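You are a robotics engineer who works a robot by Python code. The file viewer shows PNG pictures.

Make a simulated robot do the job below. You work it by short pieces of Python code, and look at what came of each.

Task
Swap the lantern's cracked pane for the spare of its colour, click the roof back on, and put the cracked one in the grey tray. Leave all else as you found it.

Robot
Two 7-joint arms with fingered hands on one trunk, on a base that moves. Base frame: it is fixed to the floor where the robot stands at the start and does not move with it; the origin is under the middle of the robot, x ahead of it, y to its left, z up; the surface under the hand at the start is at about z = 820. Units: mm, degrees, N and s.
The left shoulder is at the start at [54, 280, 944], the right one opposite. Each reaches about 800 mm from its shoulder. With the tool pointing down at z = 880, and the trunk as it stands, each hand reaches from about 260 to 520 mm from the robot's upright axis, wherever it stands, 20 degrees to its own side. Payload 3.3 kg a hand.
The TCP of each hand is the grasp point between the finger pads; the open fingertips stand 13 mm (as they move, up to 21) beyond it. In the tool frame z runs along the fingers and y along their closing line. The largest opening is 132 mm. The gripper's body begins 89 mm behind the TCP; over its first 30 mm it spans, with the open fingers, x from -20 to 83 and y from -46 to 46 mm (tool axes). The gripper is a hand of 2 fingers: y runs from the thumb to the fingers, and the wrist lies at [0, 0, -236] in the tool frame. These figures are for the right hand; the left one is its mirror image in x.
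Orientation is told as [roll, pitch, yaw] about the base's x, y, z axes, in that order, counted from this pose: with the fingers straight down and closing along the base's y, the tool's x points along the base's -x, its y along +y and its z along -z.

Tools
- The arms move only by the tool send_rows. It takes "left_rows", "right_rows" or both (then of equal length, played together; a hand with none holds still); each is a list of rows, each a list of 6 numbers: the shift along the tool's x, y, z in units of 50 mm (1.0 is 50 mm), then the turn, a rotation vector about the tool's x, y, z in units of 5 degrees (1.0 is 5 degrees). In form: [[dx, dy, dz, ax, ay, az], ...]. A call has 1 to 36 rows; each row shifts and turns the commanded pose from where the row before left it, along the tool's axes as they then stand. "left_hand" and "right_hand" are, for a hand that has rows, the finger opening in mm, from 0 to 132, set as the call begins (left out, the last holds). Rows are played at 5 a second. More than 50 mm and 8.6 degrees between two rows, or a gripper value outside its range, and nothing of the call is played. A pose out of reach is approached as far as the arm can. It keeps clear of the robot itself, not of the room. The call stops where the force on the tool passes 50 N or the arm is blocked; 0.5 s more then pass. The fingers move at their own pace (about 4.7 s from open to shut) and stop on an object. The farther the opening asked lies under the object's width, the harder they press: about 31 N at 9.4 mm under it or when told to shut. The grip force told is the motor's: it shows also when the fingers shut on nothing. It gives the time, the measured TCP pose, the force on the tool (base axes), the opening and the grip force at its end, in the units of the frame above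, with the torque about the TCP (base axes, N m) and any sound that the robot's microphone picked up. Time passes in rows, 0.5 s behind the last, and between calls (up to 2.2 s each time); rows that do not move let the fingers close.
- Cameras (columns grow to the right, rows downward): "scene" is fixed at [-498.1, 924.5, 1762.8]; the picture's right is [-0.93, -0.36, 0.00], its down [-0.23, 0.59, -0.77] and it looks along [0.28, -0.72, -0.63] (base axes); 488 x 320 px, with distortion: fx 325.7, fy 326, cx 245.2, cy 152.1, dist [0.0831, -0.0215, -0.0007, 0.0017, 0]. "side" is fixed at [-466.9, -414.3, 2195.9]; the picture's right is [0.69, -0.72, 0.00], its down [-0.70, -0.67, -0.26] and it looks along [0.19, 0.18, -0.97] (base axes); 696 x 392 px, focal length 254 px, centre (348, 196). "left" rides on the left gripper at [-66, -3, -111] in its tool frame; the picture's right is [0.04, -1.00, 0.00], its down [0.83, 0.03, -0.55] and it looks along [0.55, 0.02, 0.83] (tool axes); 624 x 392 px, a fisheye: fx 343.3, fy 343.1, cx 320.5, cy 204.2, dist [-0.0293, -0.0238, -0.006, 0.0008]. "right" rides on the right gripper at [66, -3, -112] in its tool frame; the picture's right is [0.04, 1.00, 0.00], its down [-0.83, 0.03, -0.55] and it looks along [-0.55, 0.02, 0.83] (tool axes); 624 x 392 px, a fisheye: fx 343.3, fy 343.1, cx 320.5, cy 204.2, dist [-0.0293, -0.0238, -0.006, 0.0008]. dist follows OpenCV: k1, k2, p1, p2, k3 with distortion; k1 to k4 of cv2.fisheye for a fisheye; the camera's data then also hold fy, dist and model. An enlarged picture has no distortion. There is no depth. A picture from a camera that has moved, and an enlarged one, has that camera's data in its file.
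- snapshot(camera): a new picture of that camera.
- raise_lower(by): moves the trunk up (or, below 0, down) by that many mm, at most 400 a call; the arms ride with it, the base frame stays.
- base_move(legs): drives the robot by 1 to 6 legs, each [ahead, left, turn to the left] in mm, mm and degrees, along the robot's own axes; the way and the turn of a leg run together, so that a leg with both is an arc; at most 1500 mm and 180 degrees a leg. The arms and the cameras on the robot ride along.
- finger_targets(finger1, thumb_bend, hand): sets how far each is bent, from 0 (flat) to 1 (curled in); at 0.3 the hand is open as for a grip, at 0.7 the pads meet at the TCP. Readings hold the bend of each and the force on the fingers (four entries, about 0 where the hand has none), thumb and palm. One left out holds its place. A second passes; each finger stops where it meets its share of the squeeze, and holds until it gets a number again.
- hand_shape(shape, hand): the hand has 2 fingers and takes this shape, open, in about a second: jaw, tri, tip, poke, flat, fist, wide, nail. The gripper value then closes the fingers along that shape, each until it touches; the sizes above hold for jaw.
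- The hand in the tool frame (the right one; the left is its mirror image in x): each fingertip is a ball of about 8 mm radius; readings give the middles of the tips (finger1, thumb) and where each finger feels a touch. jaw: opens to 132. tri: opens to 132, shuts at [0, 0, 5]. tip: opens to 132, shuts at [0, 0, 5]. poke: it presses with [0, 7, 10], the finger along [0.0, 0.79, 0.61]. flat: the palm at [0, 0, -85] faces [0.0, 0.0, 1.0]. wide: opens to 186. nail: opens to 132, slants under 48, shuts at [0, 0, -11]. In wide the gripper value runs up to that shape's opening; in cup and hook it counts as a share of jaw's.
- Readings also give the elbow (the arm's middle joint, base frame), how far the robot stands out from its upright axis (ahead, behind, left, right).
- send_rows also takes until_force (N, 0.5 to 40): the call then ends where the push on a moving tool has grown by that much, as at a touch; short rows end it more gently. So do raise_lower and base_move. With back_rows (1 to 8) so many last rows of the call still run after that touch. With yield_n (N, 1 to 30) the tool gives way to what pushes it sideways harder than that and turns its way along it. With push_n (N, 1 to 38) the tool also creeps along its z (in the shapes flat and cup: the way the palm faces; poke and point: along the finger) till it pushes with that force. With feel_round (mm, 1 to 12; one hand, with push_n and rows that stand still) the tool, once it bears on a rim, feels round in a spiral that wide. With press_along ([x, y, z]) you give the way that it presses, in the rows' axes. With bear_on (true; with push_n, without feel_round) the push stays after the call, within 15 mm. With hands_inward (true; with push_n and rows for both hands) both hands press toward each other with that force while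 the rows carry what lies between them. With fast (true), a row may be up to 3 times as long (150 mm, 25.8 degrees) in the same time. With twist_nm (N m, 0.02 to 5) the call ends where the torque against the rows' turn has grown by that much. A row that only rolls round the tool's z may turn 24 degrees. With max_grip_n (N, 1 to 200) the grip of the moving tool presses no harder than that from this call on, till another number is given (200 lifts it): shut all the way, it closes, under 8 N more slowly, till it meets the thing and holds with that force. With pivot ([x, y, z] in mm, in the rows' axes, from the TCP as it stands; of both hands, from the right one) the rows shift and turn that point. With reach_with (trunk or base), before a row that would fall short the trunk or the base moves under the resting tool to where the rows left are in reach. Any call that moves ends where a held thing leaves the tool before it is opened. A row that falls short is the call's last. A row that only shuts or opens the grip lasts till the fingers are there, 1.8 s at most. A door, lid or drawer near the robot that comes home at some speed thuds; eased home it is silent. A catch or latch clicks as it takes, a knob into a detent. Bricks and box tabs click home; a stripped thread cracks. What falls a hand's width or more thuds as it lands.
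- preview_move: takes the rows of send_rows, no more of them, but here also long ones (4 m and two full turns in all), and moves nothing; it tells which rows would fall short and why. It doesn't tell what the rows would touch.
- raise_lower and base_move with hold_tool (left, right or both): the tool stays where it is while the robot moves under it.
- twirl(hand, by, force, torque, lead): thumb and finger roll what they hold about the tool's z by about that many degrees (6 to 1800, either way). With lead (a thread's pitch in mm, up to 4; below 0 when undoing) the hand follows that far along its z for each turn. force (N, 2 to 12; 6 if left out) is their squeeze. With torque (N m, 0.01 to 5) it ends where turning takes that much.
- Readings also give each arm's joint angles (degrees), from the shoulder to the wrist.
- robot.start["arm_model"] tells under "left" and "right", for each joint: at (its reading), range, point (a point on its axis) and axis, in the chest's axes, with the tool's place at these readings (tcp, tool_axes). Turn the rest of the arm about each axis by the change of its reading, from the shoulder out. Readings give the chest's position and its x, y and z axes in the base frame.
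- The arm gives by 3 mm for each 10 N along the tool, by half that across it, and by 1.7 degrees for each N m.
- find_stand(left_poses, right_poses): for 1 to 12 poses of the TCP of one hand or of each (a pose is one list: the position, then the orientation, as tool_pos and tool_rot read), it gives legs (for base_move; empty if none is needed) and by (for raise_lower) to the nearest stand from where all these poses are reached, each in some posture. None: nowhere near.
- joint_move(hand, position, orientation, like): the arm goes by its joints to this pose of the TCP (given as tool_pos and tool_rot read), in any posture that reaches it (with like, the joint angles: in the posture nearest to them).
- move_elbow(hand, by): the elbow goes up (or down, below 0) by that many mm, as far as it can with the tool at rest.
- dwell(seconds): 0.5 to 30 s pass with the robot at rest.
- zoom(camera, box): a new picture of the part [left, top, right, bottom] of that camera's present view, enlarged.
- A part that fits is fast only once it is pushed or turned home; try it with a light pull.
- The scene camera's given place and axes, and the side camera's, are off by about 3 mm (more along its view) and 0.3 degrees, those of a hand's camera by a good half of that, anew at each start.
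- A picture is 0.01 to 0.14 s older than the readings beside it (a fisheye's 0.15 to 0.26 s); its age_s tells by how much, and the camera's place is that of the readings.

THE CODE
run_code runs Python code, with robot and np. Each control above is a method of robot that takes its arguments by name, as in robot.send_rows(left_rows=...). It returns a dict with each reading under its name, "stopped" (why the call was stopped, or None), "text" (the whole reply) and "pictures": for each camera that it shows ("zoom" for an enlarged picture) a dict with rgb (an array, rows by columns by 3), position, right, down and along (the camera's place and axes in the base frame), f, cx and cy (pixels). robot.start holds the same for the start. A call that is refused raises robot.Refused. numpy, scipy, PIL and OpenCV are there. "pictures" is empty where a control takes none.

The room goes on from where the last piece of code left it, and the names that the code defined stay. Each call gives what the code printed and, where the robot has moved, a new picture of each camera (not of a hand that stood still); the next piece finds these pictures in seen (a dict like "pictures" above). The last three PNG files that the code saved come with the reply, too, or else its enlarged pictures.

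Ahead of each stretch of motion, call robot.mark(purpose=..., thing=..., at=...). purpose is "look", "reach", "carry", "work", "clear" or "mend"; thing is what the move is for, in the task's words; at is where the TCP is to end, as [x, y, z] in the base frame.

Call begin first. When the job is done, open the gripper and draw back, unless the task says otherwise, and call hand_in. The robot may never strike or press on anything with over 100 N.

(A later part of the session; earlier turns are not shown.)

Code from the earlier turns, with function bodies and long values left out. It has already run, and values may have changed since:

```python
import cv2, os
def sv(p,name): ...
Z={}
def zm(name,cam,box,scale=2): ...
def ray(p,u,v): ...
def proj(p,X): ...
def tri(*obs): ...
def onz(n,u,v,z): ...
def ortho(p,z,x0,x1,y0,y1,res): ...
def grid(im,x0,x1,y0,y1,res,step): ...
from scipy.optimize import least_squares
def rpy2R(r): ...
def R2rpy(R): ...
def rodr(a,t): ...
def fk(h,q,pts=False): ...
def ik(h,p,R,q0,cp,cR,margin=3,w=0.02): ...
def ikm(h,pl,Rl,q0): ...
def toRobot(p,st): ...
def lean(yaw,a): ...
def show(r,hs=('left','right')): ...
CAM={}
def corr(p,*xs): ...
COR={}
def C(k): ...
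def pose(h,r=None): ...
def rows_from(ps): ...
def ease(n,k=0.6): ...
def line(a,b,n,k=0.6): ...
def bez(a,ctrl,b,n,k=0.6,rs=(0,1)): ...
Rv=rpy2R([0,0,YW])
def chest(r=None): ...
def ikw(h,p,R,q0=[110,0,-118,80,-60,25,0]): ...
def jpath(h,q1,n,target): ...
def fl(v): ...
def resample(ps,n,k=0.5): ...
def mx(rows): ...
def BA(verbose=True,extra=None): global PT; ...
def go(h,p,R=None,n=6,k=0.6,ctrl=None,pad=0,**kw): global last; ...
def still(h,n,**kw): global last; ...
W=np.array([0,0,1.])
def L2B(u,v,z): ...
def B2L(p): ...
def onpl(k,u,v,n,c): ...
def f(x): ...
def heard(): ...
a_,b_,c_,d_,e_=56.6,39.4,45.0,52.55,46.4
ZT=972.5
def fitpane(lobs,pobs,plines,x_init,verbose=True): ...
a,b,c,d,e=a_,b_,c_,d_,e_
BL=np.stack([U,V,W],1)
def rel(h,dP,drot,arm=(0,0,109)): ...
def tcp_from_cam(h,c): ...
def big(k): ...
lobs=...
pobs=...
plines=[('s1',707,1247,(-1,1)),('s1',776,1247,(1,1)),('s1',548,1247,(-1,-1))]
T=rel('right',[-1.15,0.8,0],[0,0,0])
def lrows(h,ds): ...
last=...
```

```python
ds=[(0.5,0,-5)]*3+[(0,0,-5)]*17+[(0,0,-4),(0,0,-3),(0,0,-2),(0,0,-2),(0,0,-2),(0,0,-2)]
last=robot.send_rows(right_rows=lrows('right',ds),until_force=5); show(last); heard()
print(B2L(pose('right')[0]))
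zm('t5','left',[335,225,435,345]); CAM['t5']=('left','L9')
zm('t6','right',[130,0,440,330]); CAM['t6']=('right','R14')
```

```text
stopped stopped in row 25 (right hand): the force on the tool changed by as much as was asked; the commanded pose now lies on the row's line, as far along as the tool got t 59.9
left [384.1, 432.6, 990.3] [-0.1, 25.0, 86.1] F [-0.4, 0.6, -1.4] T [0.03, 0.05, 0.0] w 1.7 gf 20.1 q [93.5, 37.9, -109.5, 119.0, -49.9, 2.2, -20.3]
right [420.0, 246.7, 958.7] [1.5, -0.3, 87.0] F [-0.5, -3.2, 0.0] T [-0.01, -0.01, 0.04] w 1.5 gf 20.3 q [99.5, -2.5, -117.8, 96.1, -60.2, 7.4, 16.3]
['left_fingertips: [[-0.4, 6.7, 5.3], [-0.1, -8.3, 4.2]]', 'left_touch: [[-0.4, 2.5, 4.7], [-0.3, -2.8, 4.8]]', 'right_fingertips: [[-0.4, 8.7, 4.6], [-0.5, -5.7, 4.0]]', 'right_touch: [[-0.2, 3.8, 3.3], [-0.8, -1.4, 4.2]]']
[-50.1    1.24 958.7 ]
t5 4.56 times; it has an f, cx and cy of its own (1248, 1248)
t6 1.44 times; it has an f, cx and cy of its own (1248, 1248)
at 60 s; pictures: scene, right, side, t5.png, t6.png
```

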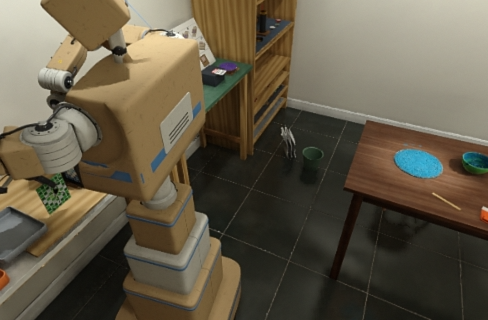

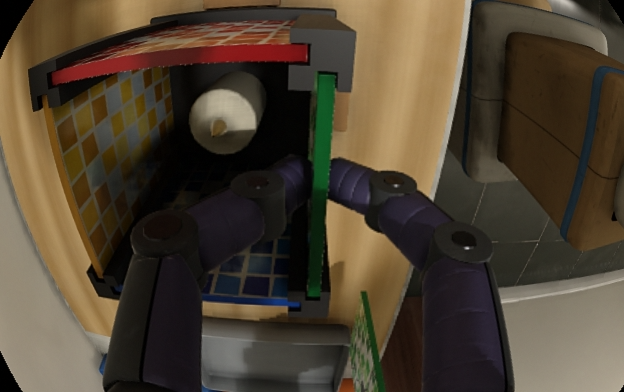

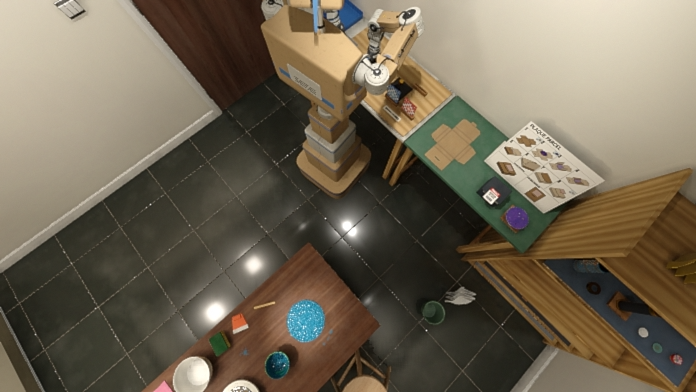

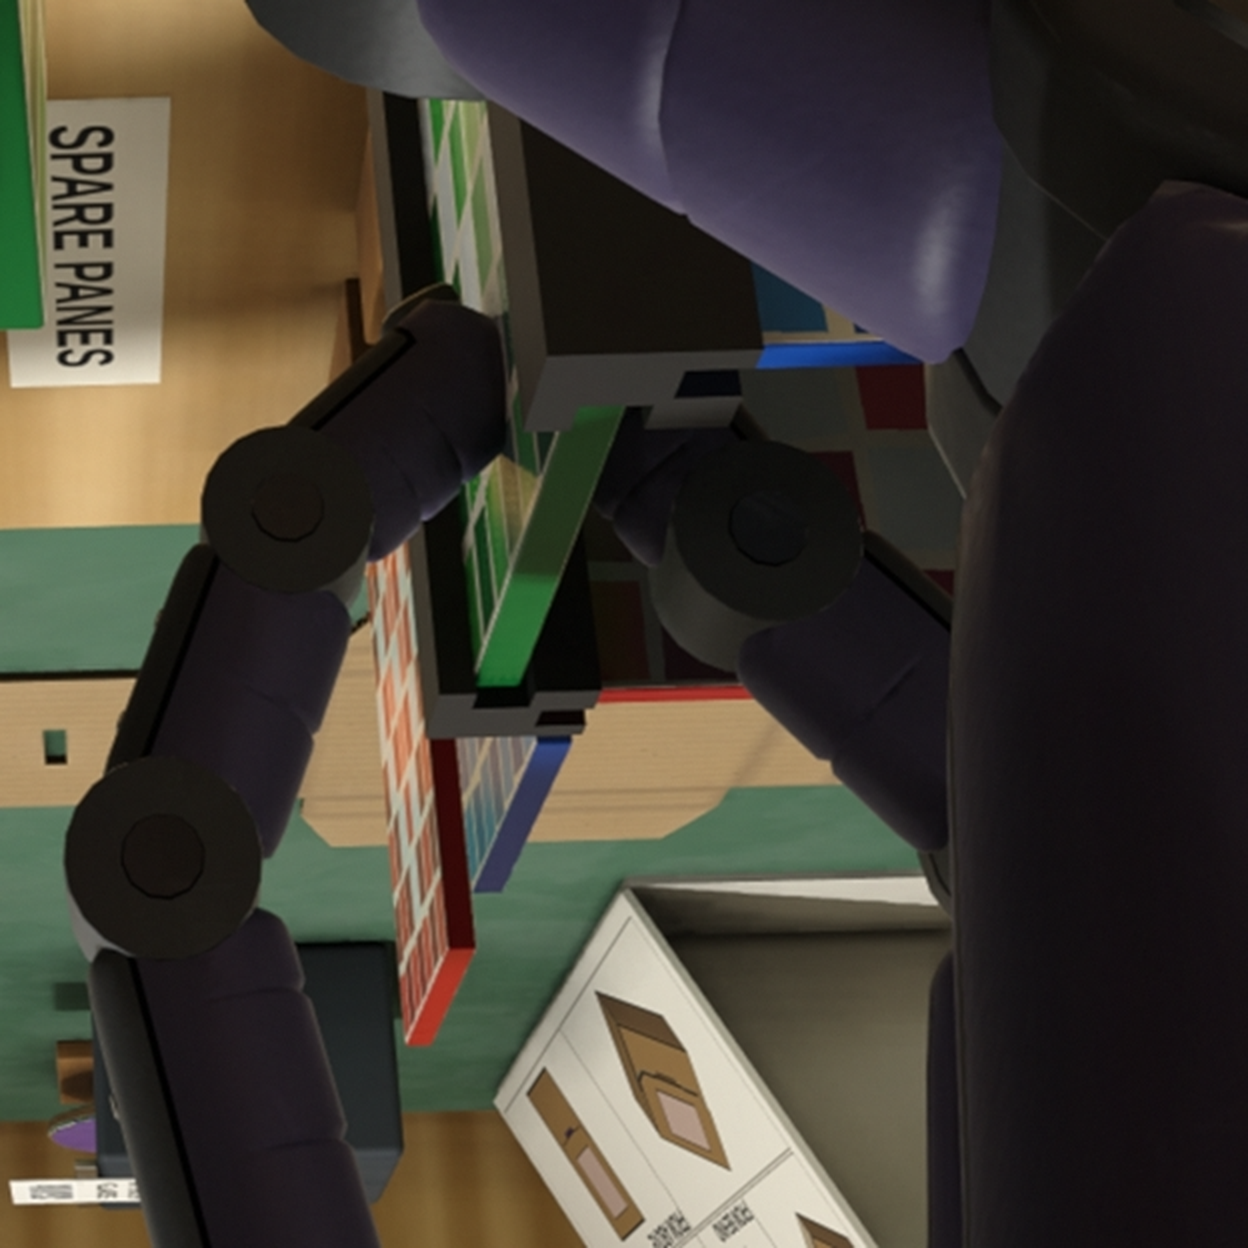

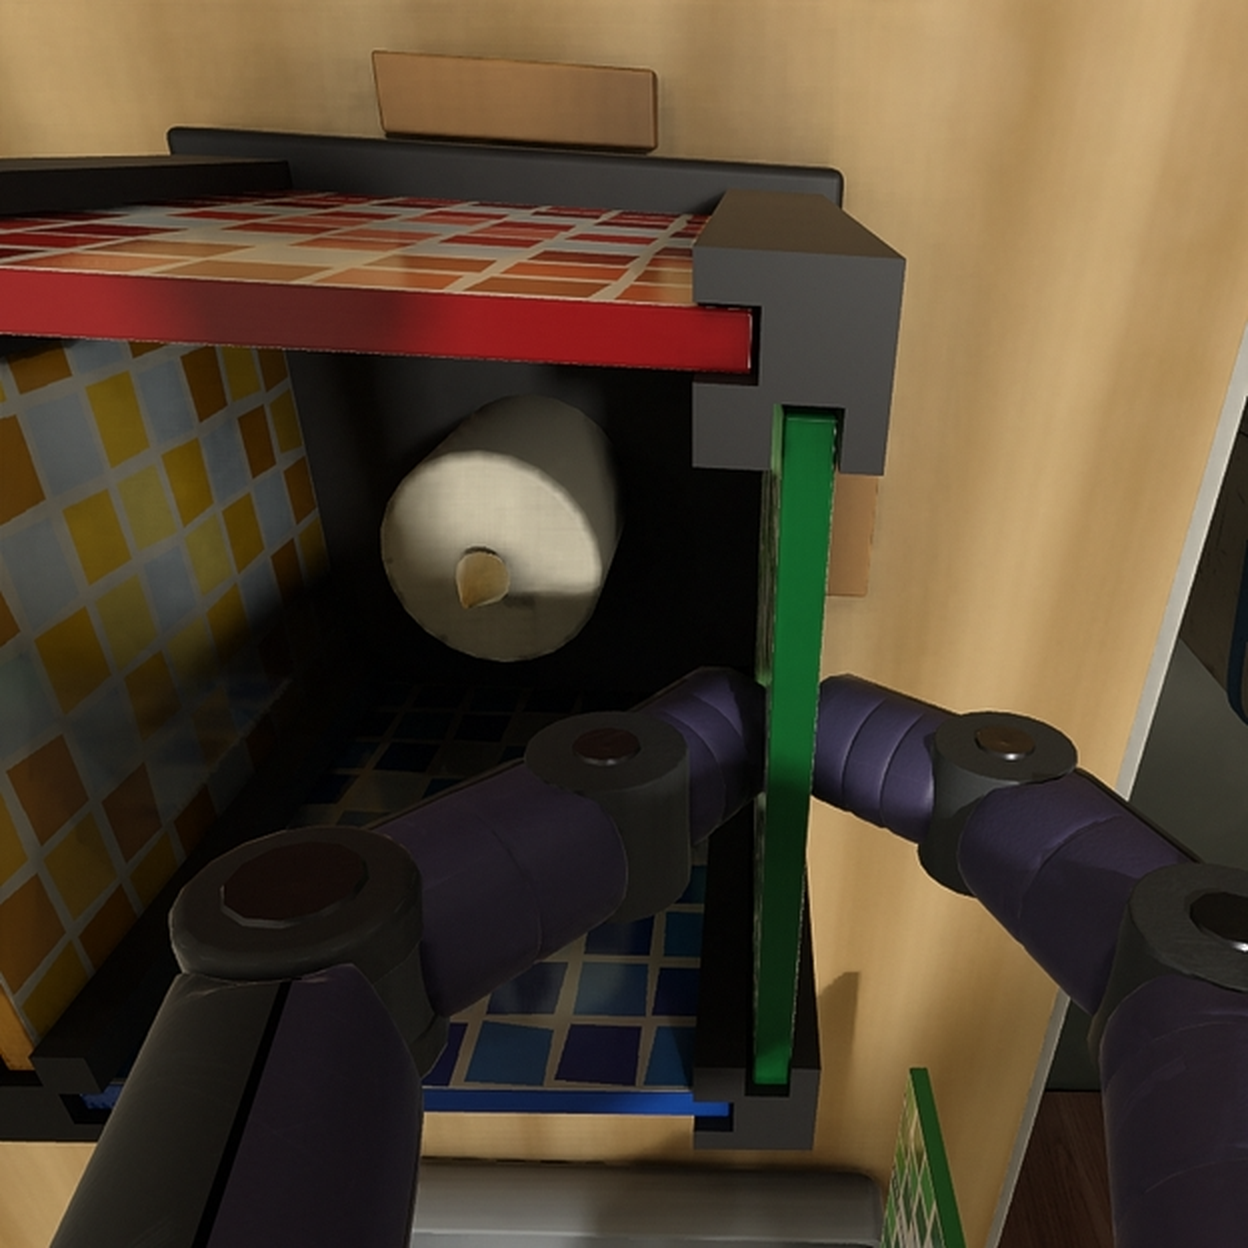

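```python
robot.mark(purpose='clear',thing="green spare pane",at=fl(pose('right')[0]+[0,0,45]))
still('right',1,hand=16)
a=pose('right')
pr=bez(a,[a[0]+[0,0,75],a[0]+[0,0,95],L2B(60,-154,1065),L2B(60,-154,1040)],(L2B(60,-154,938),Rv),14)
for p in pr: print(B2L(p[0]))
pv=robot.preview_move(right_rows=rows_from(pr)); print(pv['text'],mx(rows_from(pr)))
if pv['text'].startswith('every'):
    robot.mark(purpose='reach',thing="lantern's roof",at=fl(L2B(60,-154,908)))
    last=robot.send_rows(right_rows=rows_from(pr),right_hand=40); show(last); heard()
    print(B2L(pose('right')[0]))
    zm('u1','right',[195,0,445,240]); CAM['u1']=('right','R15')
    zm('u2','left',[335,225,435,345]); CAM['u2']=('left','L9')
```

```text
stopped None t 60.9
right [420.4, 247.8, 960.3] [1.5, -0.4, 87.0] F [0.1, 0.9, 0.1] T [-0.01, 0.03, -0.02] w 18.1 gf 0.0 q [99.4, -2.4, -117.8, 96.3, -60.2, 7.2, 16.4]
  >> ["right joints allow a turn about the tool's z of: [160.0, -170.0]"]
[-49.77   2.36 960.3 ]
[-49.74   2.31 971.92]
[-49.2    1.54 988.23]
[ -46.19   -2.73 1008.17]
[ -37.32  -15.38 1026.83]
[ -23.18  -35.51 1038.86]
[  -6.55  -59.2  1044.91]
[  11.05  -84.28 1046.  ]
[  28.48 -109.1  1041.73]
[  44.04 -131.27 1030.12]
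[  54.47 -146.12 1009.83]
[  58.66 -152.09  986.55]
[  59.78 -153.69  965.96]
[  59.99 -153.98  949.62]
[  60. -154.  938.]
every row is in reach
right fingertips at the last pose, as now bent (base frame): [[503.0, 85.0, 932.0], [536.0, 82.0, 932.0]] (np.float64(30.7), np.float64(0.2))
stopped None t 64.9
left [384.2, 432.3, 990.4] [-0.1, 25.0, 86.1] F [-0.2, 0.0, -1.0] T [0.02, 0.03, -0.01] w 1.7 gf 20.2 q [93.5, 37.9, -109.5, 119.0, -49.9, 2.1, -20.3]
right [520.6, 82.5, 938.9] [0.3, -0.2, 86.2] F [-0.1, 0.5, -0.6] T [-0.04, -0.01, -0.02] w 39.4 gf 0.0 q [98.7, 21.9, -126.6, 89.9, -56.3, 8.0, -13.0]
['left_fingertips: [[-0.4, 6.7, 5.3], [-0.1, -8.3, 4.2]]', 'left_touch: [[-0.5, 2.8, 4.7], [-0.3, -1.5, 4.2]]', 'right_fingertips: [[-0.3, 27.6, 6.1], [-0.1, -28.8, 5.1]]']
[  61.3  -155.84  938.9 ]
u1 2.01 times; it has an f, cx and cy of its own (1248, 1248)
u2 4.56 times; it has an f, cx and cy of its own (1248, 1248)
at 65 s; pictures: scene, right, side, u1.png, u2.png
```

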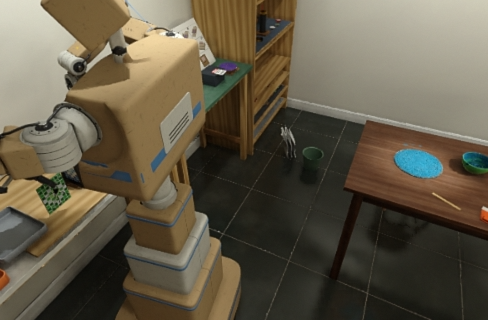

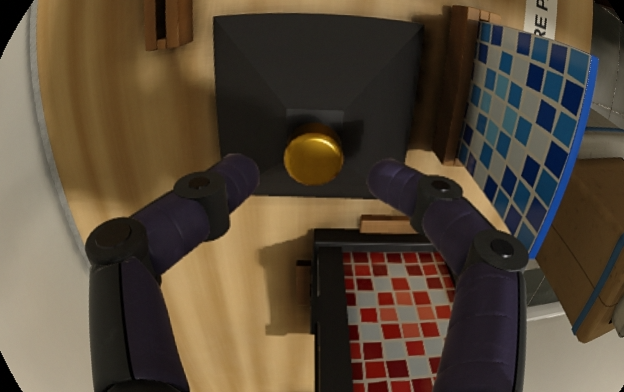

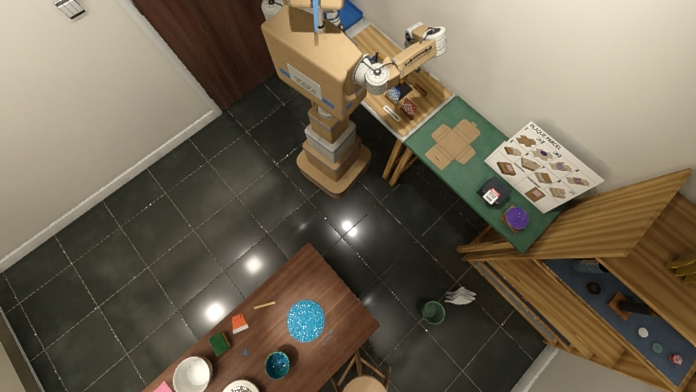

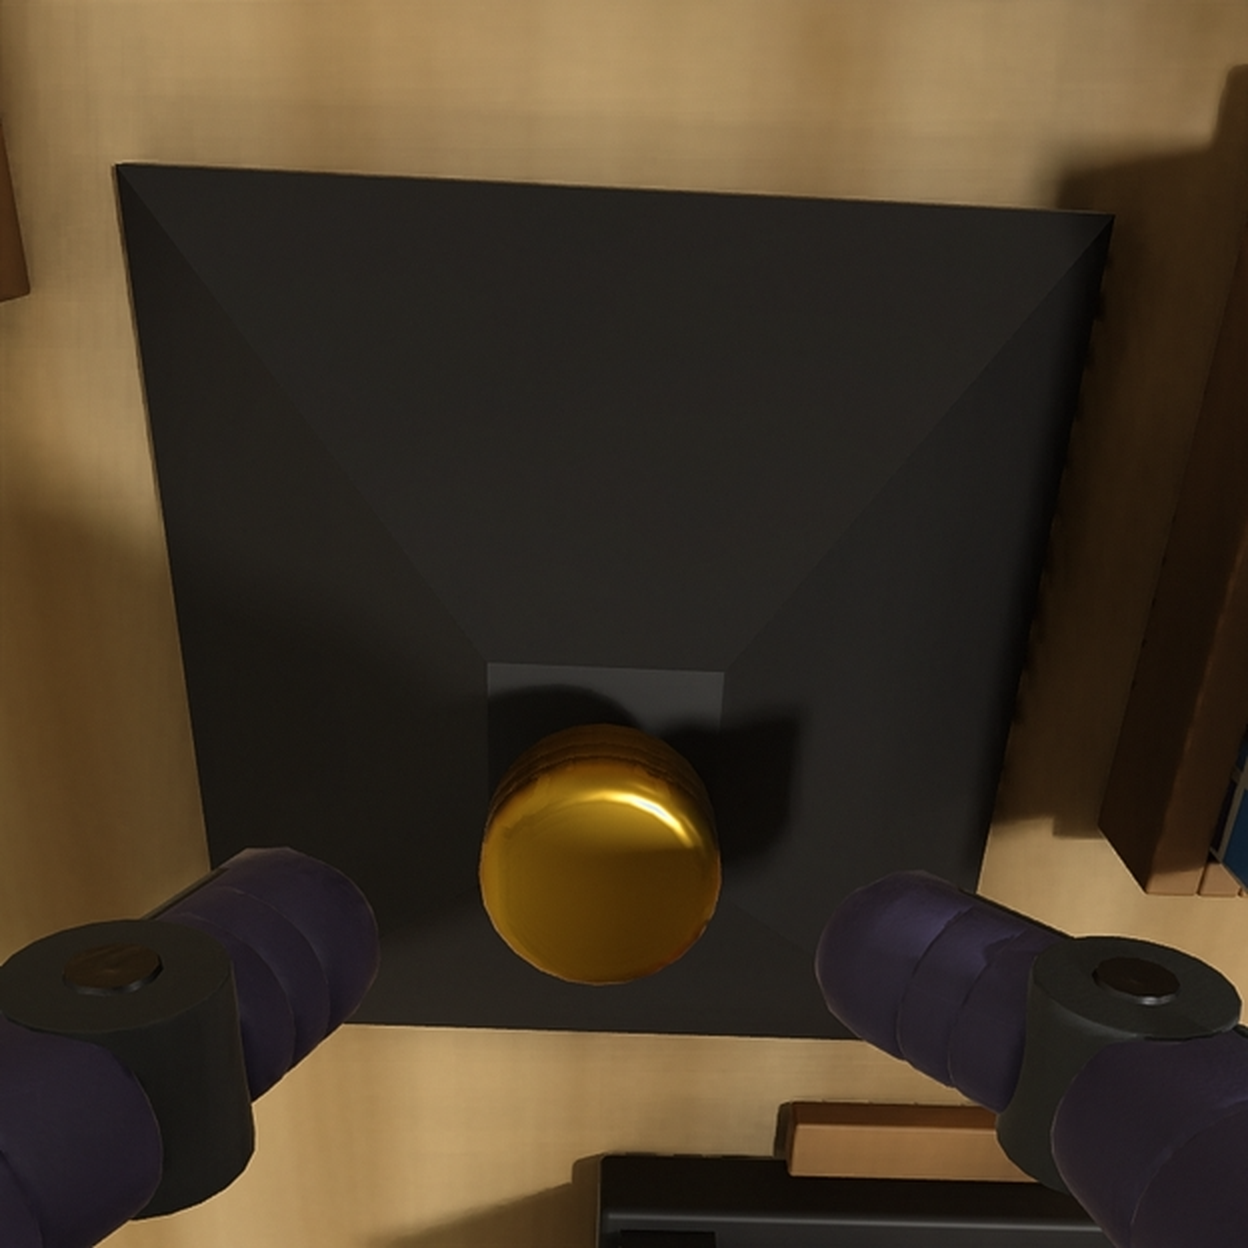

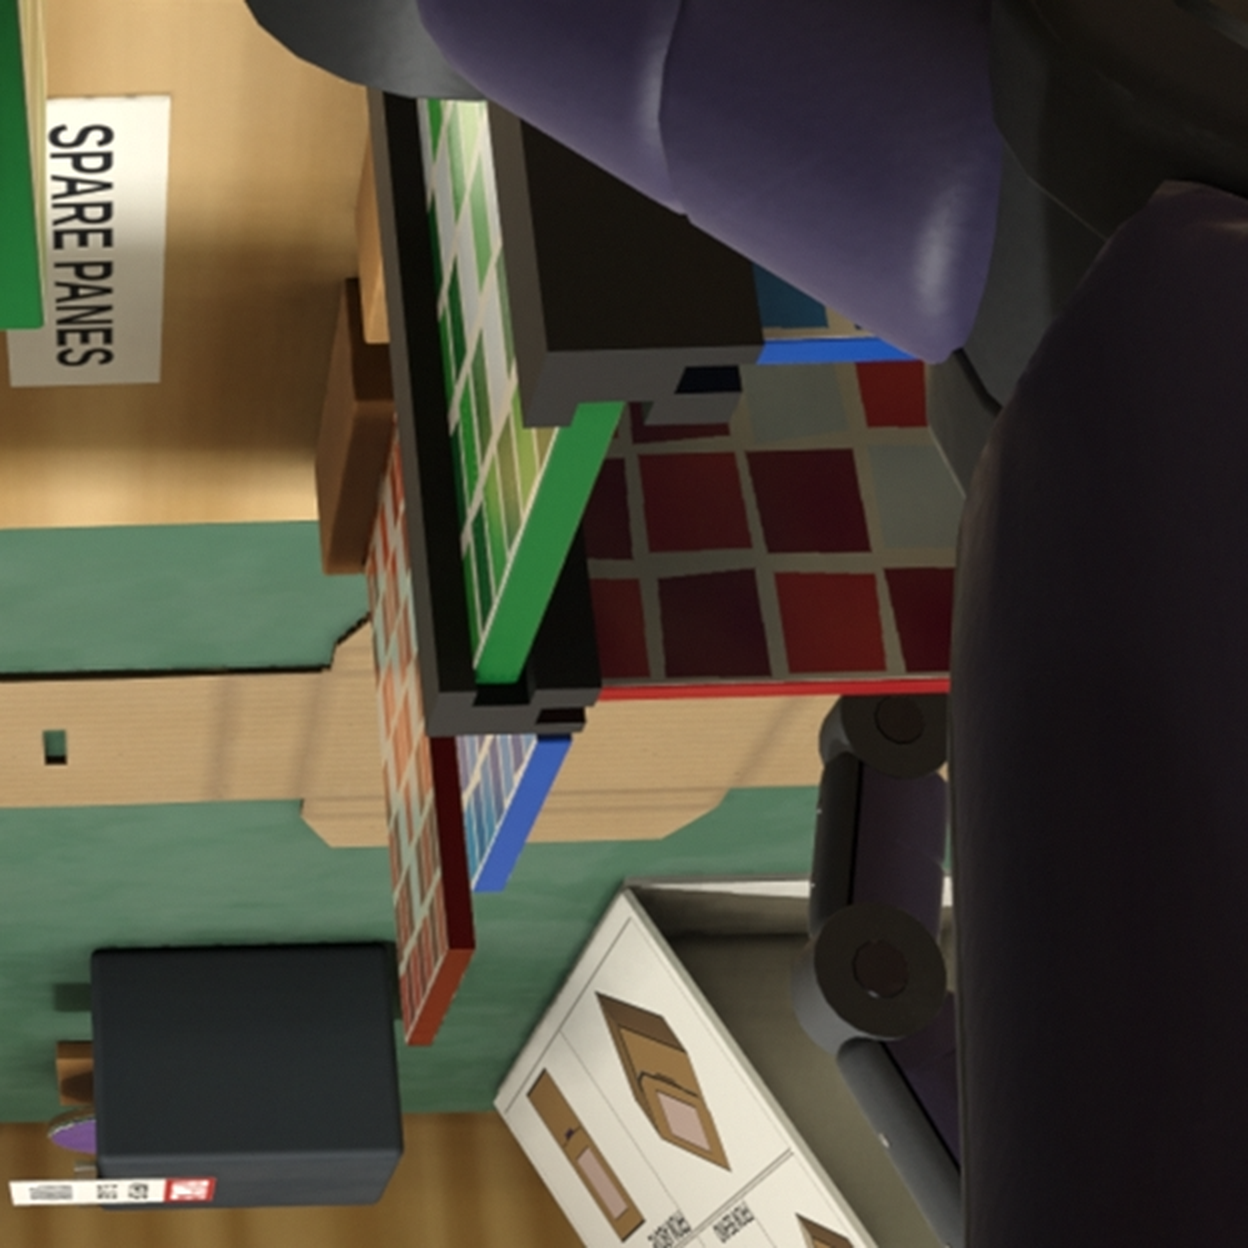

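```python
hr=60.85
def fitroof(obs,x0):
    def f(x):
        Rr=cv2.Rodrigues(np.radians(x[3:6]))[0]
        return np.r_[np.concatenate([proj(C(k),L2B(*(x[:3]+Rr@np.array(P))))[0]-[u,v] for k,u,v,P in obs]),x[3:5]/0.15]
    s=least_squares(f,np.r_[x0,0,0,0]); print(s.x,np.abs(s.fun).max()); return s.x
Y=fitroof([('u1',116,164,(hr,-hr,-66.8)),('u1',1114,214,(-hr,-hr,-66.8)),('u1',487,662,(14.1,-14.1,-29.6)),('u1',725,673,(-14.1,-14.1,-29.6)),('u1',599,881,(0,0,0))],[60,-154,911])
pc,Rc=tcp_from_cam('right',Z['u1']); print(B2L(pc),'knob top rel',Y[:3]-B2L(pc))
Y0=fitroof([('k2',61,89,(hr,-hr,-66.8)),('k2',506,689,(14.1,-14.1,-29.6)),('k2',792,701,(-14.1,-14.1,-29.6)),('k2',641,972,(0,0,0))],[0,0,1045])
pc0,Rc0=tcp_from_cam('right',Z['k2']); print('first grip rel',Y0[:3]-B2L(pc0))
zt=pc[2]-5.5; g1=onpl('u1',379,942,W,zt); g2=onpl('u1',816,962,W,zt); print(g1,g2,(g1+g2)/2-B2L(pc))
```

```text
[  62.99 -152.7   909.48    0.13    0.07   -0.19] 3.954974022329907
[  61.22 -157.64  937.02] knob top rel [  1.77   4.94 -27.54]
[   0.32    1.95 1042.47    0.07   -0.24   -0.12] 4.342311796262834
first grip rel [0.29 5.25 2.97]
[  82.98 -157.33  931.52] [  43.07 -156.63  931.52] [ 1.81  0.66 -5.5 ]
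at 65 s; pictures: none, as the robot has not moved
```

```python
T=rel('right',[0,3.2,-30.3],[0,0,0])
last=robot.send_rows(right_rows=rows_from(line(pose('right'),T,4))); show(last,('right',))
still('right',1,hand=0,max_grip_n=200); heard()
print(B2L(pose('right')[0]), last['left_finger_force'])
zm('u3','right',[185,5,455,260]); CAM['u3']=('right','R16')
```

```text
stopped None t 66.2
right [520.3, 86.3, 906.7] [0.3, -0.1, 86.1] F [-0.3, -0.3, -0.3] T [0.0, 0.0, -0.03] w 39.4 gf 0.0 q [93.0, 20.4, -125.3, 85.1, -55.8, 5.5, -15.4]
stopped None t 67.6
right [521.4, 87.6, 905.7] [0.3, -0.2, 86.1] F [0.4, -0.1, -0.3] T [0.0, 0.04, 0.0] w 20.9 gf 30.7 q [92.9, 20.4, -125.4, 85.0, -55.7, 5.5, -15.5]
  >> ["right joints allow a turn about the tool's z of: [200.0, -160.0]"]
['left_mean force: [0.17, -0.07, -1.37]', 'left_fingertips: [[-0.4, 6.7, 5.3], [-0.1, -8.3, 4.2]]', 'left_touch: [[0.2, 2.6, 4.2], [-0.7, -2.8, 3.2]]', 'right_mean force: [-0.09, 0.29, 0.1]', 'right_fingertips: [[0.0, 17.8, 4.3], [0.0, -16.9, 3.8]]', 'right_touch: [[0.9, 14.6, 5.0], [1.4, -12.6, 4.2]]']
[  61.76 -150.69  905.7 ] 19.8
u3 1.86 times; it has an f, cx and cy of its own (1248, 1248)
at 68 s; pictures: scene, right, side, u3.png
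```

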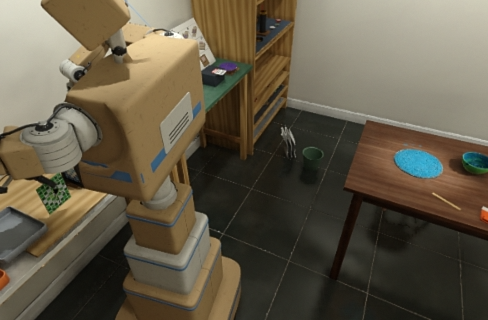

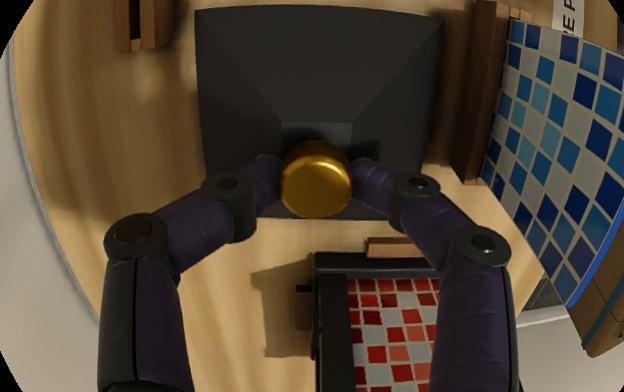

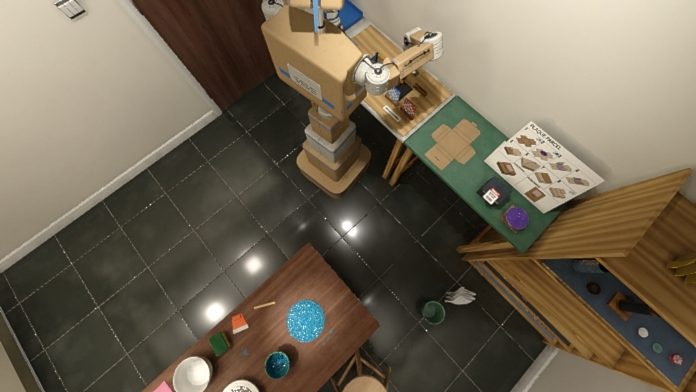

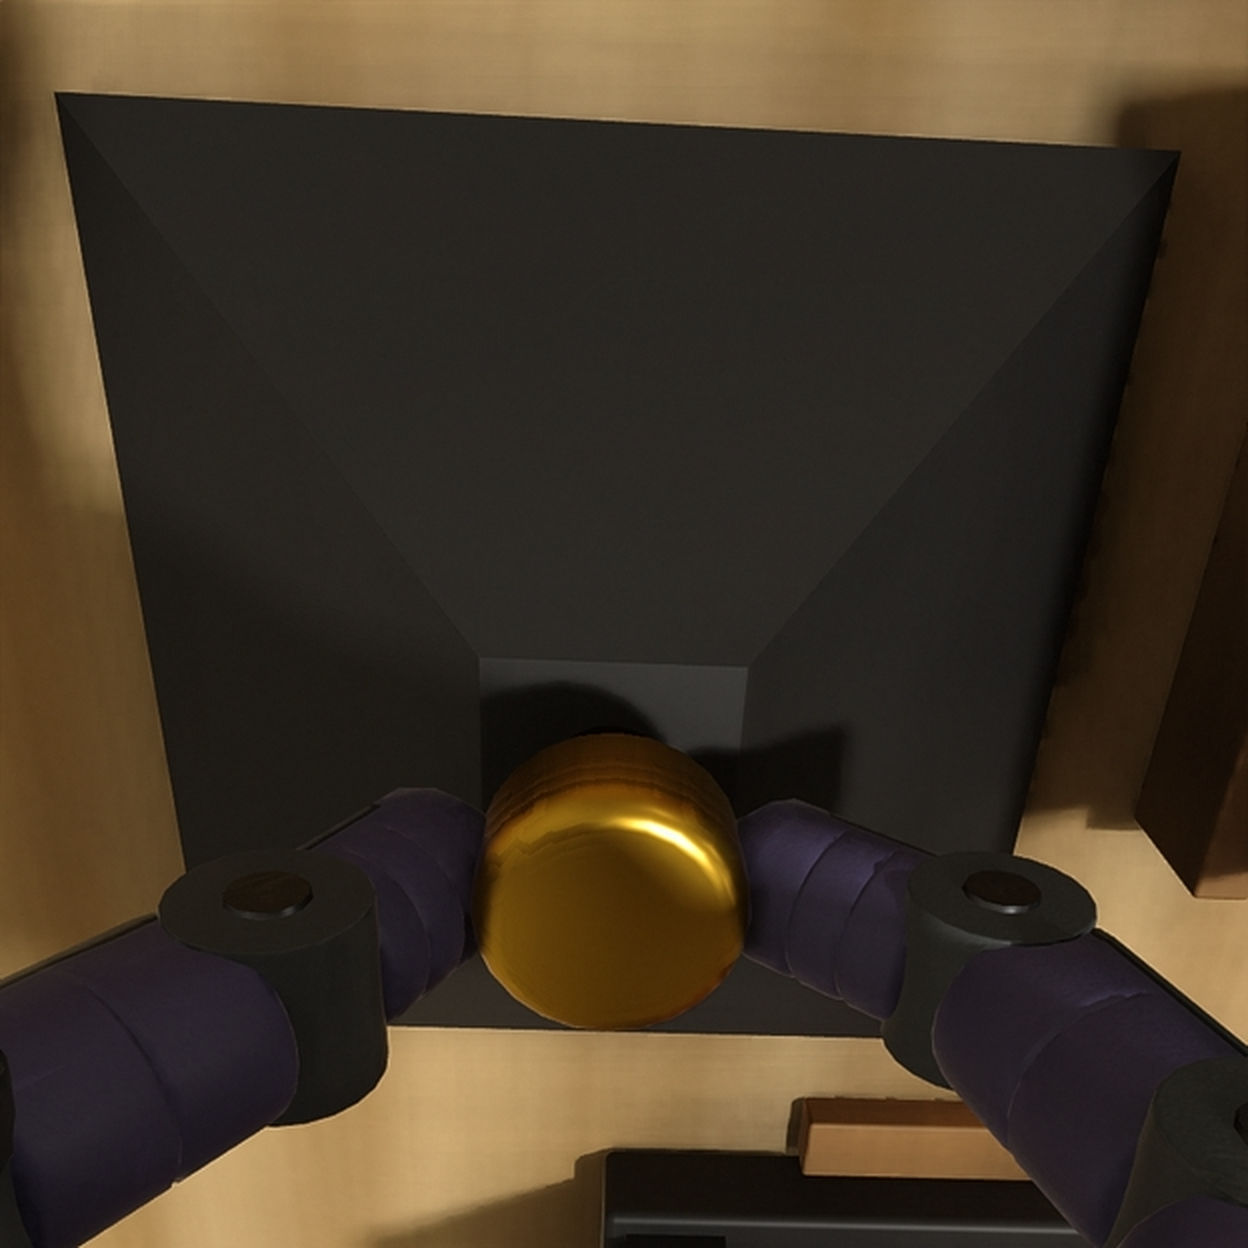

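```python
a=pose('right')
pr=bez(a,[a[0]+[0,0,100],a[0]+[0,0,160],a[0]+[0,0,195],L2B(15,-45,1090)],(L2B(0,1,1055),a[1]),16)
for p in pr: print(B2L(p[0])-[0,0,72])
pv=robot.preview_move(right_rows=rows_from(pr)); print(pv['text'],mx(rows_from(pr)))
ok=all((B2L(p[0])[1]<-128) or (p[0][2]-72>982) for p in pr)
if pv['text'].startswith('every') and ok:
    robot.mark(purpose='carry',thing="lantern's roof",at=fl(L2B(0,1,1040)))
    last=robot.send_rows(right_rows=rows_from(pr)); show(last); heard()
    print(B2L(pose('right')[0]))
    zm('v1','right',[185,0,455,255]); CAM['v1']=('right','R17')
    zm('v2','left',[345,200,545,380]); CAM['v2']=('left','L10')
    zm('v3','left',[335,225,435,345]); CAM['v3']=('left','L10')
```

```text
[  61.76 -150.69  833.7 ]
[  61.76 -150.69  843.38]
[  61.76 -150.69  856.62]
[  61.75 -150.67  873.21]
[  61.69 -150.55  892.81]
[  61.5  -150.1   914.97]
[  60.87 -148.68  939.1 ]
[  59.11 -144.64  964.27]
[  54.65 -134.38  987.86]
[  46.45 -115.29 1003.46]
[  36.75  -92.41 1009.06]
[  27.46  -70.12 1008.7 ]
[  19.2   -49.86 1005.22]
[  12.22  -32.29 1000.06]
[  6.68 -17.82 994.15]
[  2.63  -6.71 988.22]
[ -0.   1. 983.]
every row is in reach
right fingertips at the last pose, as now bent (base frame): [[450.0, 244.0, 1050.0], [484.0, 241.0, 1051.0]] (np.float64(26.1), np.float64(0.0))
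stopped None t 71.6
left [384.1, 433.0, 991.1] [-0.1, 25.0, 86.1] F [-0.1, 0.3, -1.3] T [-0.01, -0.03, -0.01] w 1.7 gf 19.7 q [93.6, 37.9, -109.5, 119.1, -50.0, 2.2, -20.2]
right [468.2, 242.9, 1055.4] [-0.1, -0.2, 86.2] F [-0.1, 0.2, -1.8] T [0.0, 0.02, 0.02] w 20.9 gf 30.9 q [109.2, 0.6, -109.0, 90.2, -70.9, 18.6, 8.7]
['left_fingertips: [[-0.4, 6.7, 5.3], [-0.1, -8.3, 4.2]]', 'left_touch: [[-0.7, 2.3, 5.0], [0.3, -2.7, 3.8]]', 'right_fingertips: [[0.0, 17.8, 4.3], [0.0, -16.9, 3.8]]', 'right_touch: [[0.4, 14.1, 4.8], [1.3, -13.0, 3.3]]']
[  -1.75    0.68 1055.4 ]
v1 1.84 times; it has an f, cx and cy of its own (1248, 1248)
v2 2.14 times; it has an f, cx and cy of its own (1248, 1248)
v3 4.56 times; it has an f, cx and cy of its own (1248, 1248)
at 72 s; pictures: scene, right, side, v1.png, v2.png, v3.png
```

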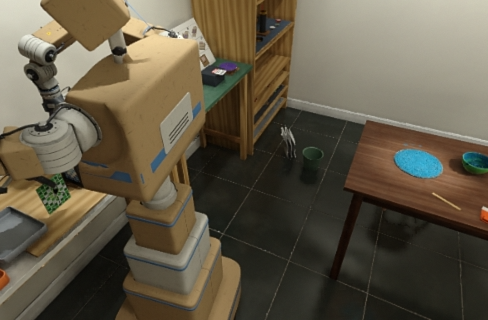

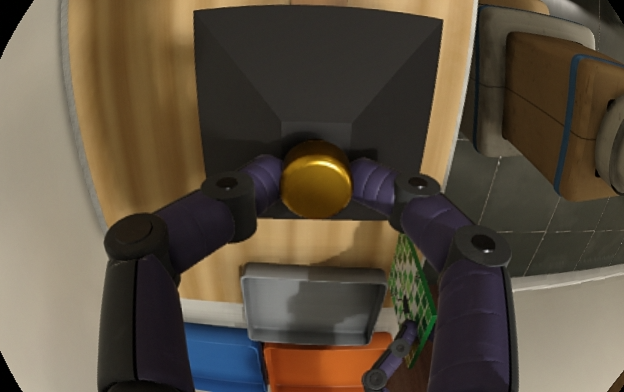

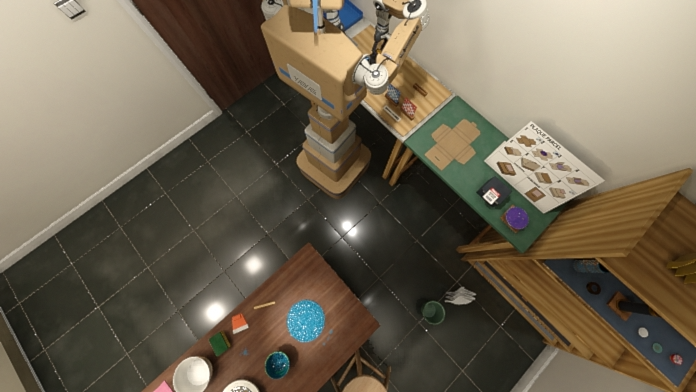

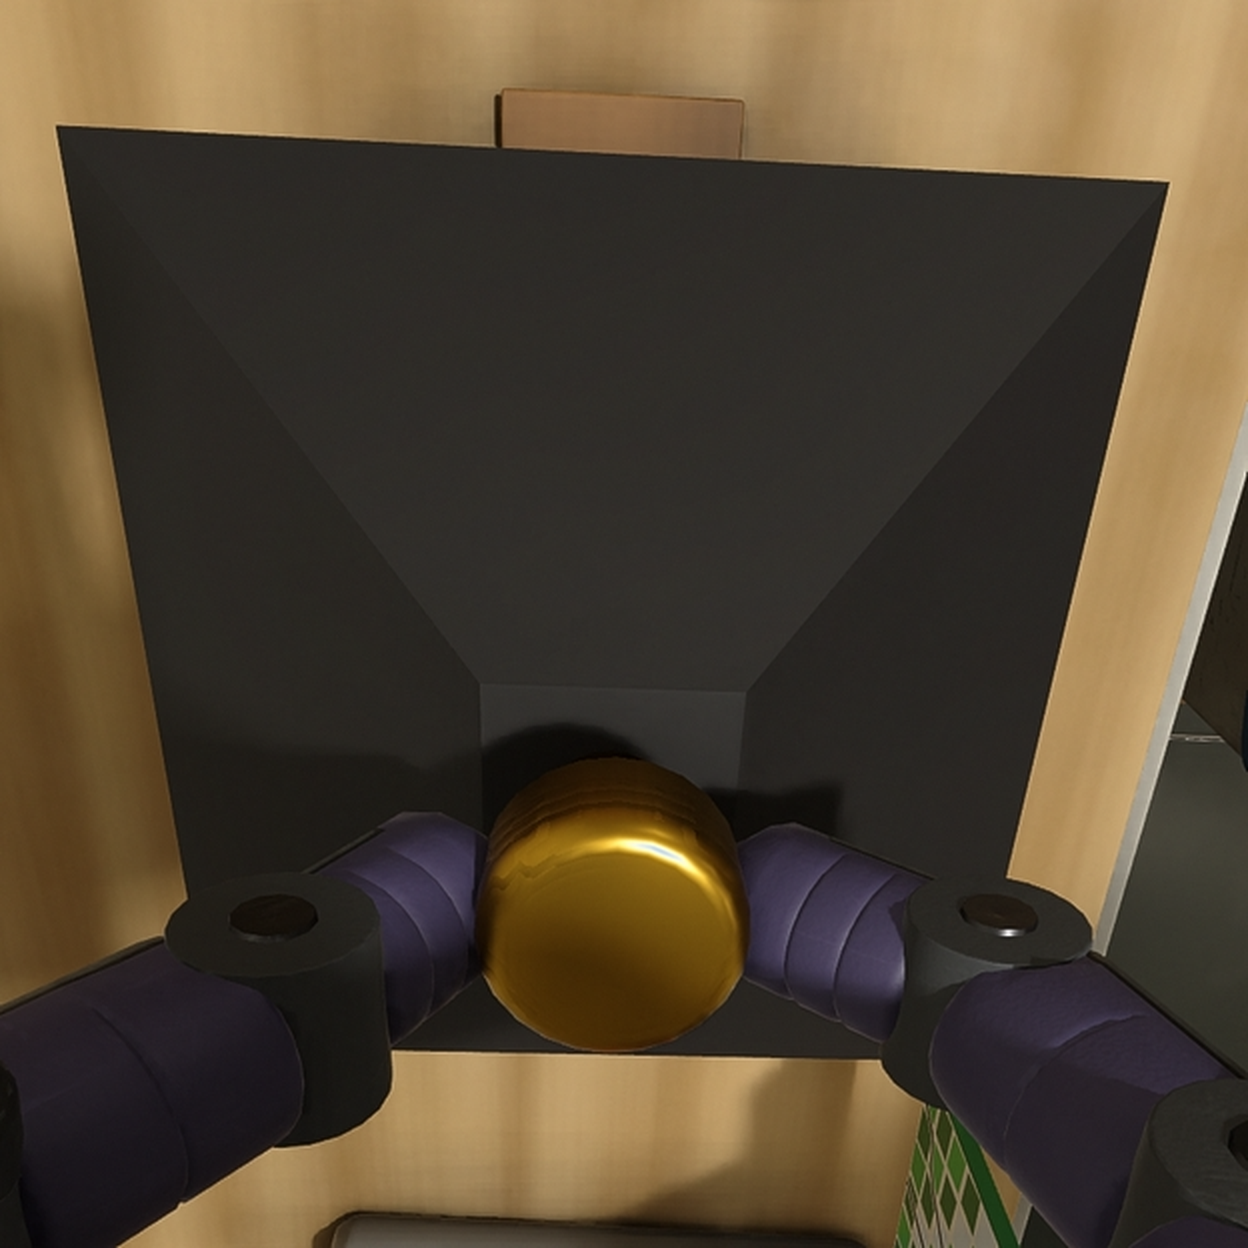

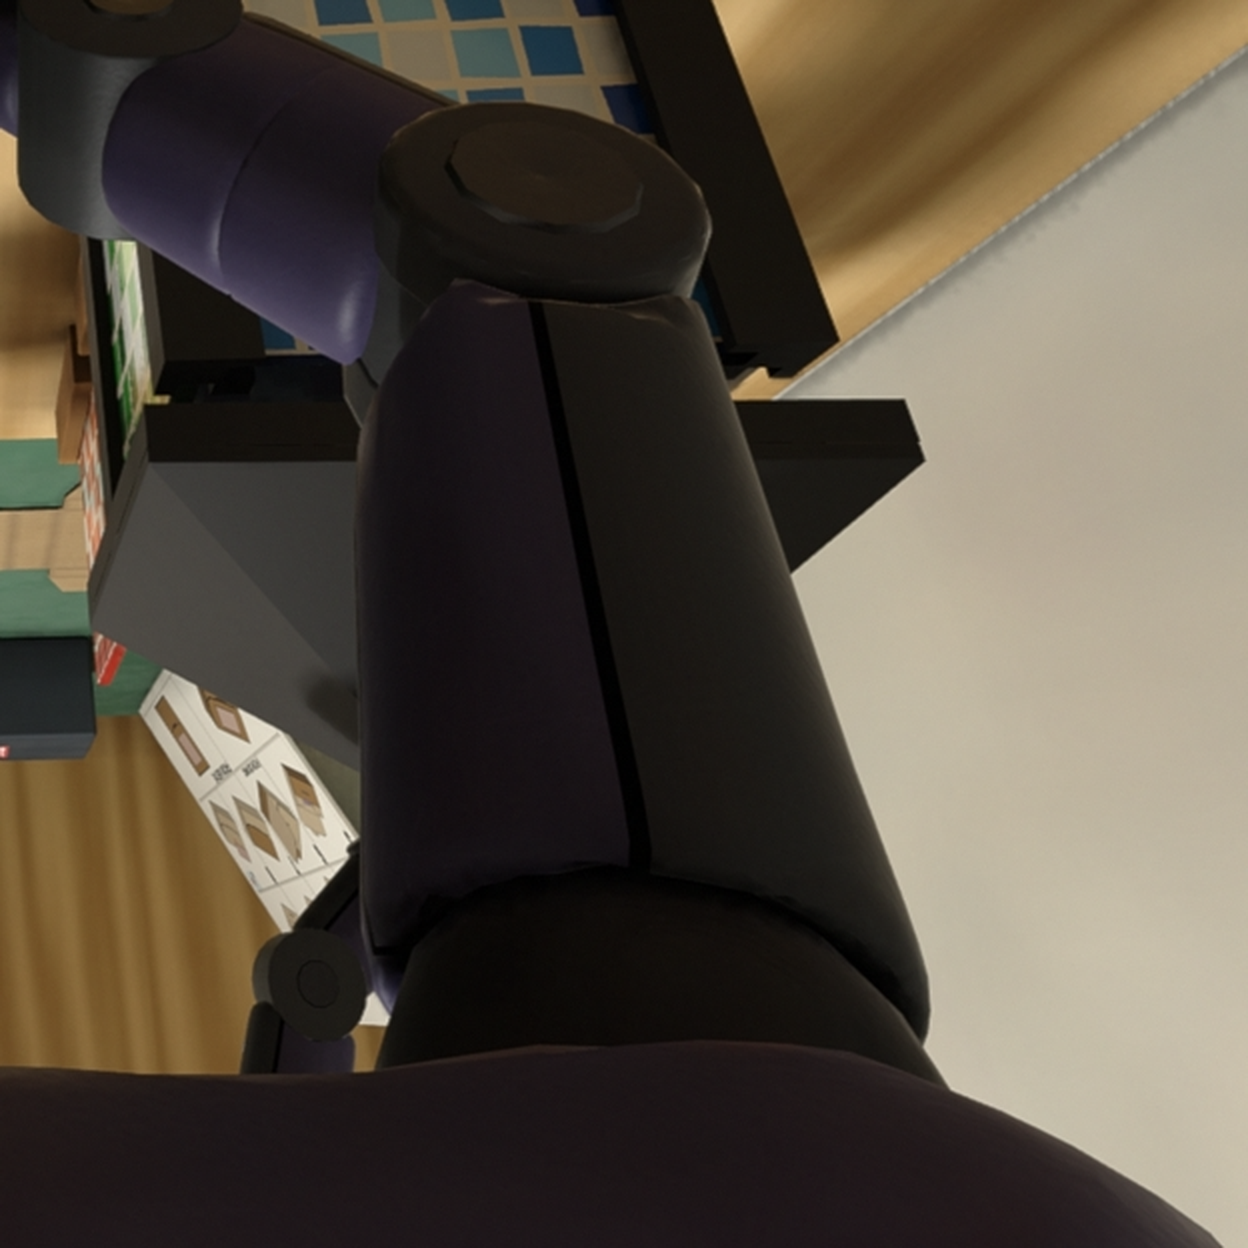

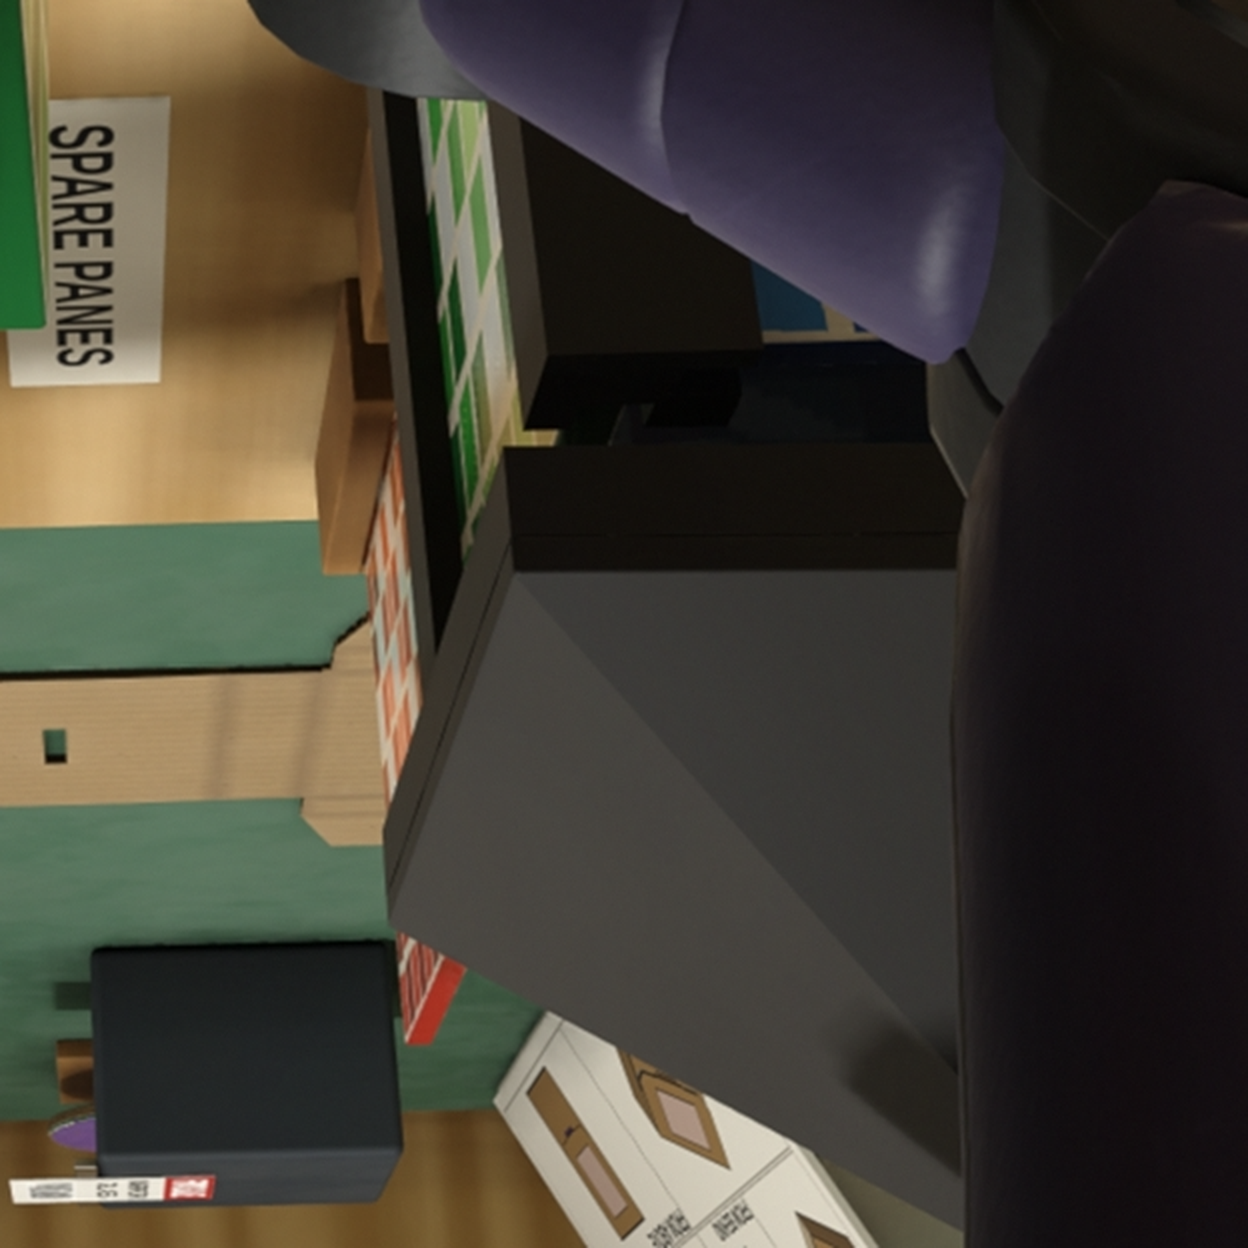

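```python
cl1=onpl('j2',500,97,W,842); cl2=onpl('j2',773,110,W,842); print(cl1,cl2)
a,b,c,d,e=a_,b_,c_,d_,e_
def fitroof2(lobs,robs,x0):
    shots=sorted({CAM[o[0]][1] for o in lobs+robs})
    def f(x,det=False):
        cs={s:x[6+6*i:12+6*i] for i,s in enumerate(shots)}
        Q={k:corr(Z[k],COR[CAM[k][0]],cs[CAM[k][1]]) for k in {o[0] for o in lobs+robs}}
        Rr=cv2.Rodrigues(np.radians(x[3:6]))[0]
        r1=[proj(Q[k],L2B(*P))[0]-[u,v] for k,u,v,P in lobs]
        r2=[proj(Q[k],L2B(*(x[:3]+Rr@np.array(P))))[0]-[u,v] for k,u,v,P in robs]
        if det: print(np.linalg.norm(r1,axis=1).round(1),np.linalg.norm(r2,axis=1).round(1))
        return np.concatenate([np.ravel(r1)/1.2,np.ravel(r2)/1.2,np.ravel([cs[s]/[2,2,2,.15,.15,.15] for s in shots])])
    s=least_squares(f,np.r_[x0,0,0,0,np.zeros(6*len(shots))],loss='soft_l1'); f(s.x,True)
    print('roof bottom centre',s.x[:3],'rot',s.x[3:6],'sd',np.sqrt(np.diag(np.linalg.inv(s.jac.T@s.jac)))[:6]); print(s.x[6:].reshape(-1,6)); return s.x
lob=[('v3',547,355,(-a,a,ZT)),('v3',762,349,(-b,a,ZT)),('v3',522,431,(-a,b,ZT)),('v3',440,694,(-a,-b,ZT)),('v3',429,738,(-a,-a,ZT)),('v2',839,340,(a,a,ZT)),('v2',790,376,(a,b,ZT)),
('v1',502,89,tuple(cl1)),('v1',744,100,tuple(cl2))]
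rob=[('v1',55,125,(hr,-hr,10)),('v1',1170,182,(-hr,-hr,10)),('v1',480,683,(14.1,-14.1,47.2)),('v1',747,692,(-14.1,-14.1,47.2)),
('v3',503,447,(-hr,hr,0)),('v3',514,571,(-hr,hr,10)),('v3',388,921,(-hr,-hr,10)),('v3',383,829,(-hr,-hr,0)),('v2',905,399,(hr,hr,0)),('v2',926,459,(hr,hr,10))]
Y=fitroof2(lob,rob,[0,0,983])
```

```text
[ 25.   -72.87 842.  ] [-24.58 -73.01 842.  ]
[1.1 1.1 0.3 0.5 3.2 1.8 1.4 1.4 0.5] [0.7 1.1 1.7 1.1 2.4 0.7 1.8 1.1 2.6 1.8]
roof bottom centre [ -0.68  -0.29 982.82] rot [ 0.11 -1.55 -0.15] sd [0.13 0.58 0.22 0.1  0.11 0.09]
[[ 1.09 -1.41 -0.03 -0.05  0.01  0.21]
 [ 1.53  0.22  2.58  0.59 -0.16 -0.06]]
at 72 s; pictures: none, as the robot has not moved
```

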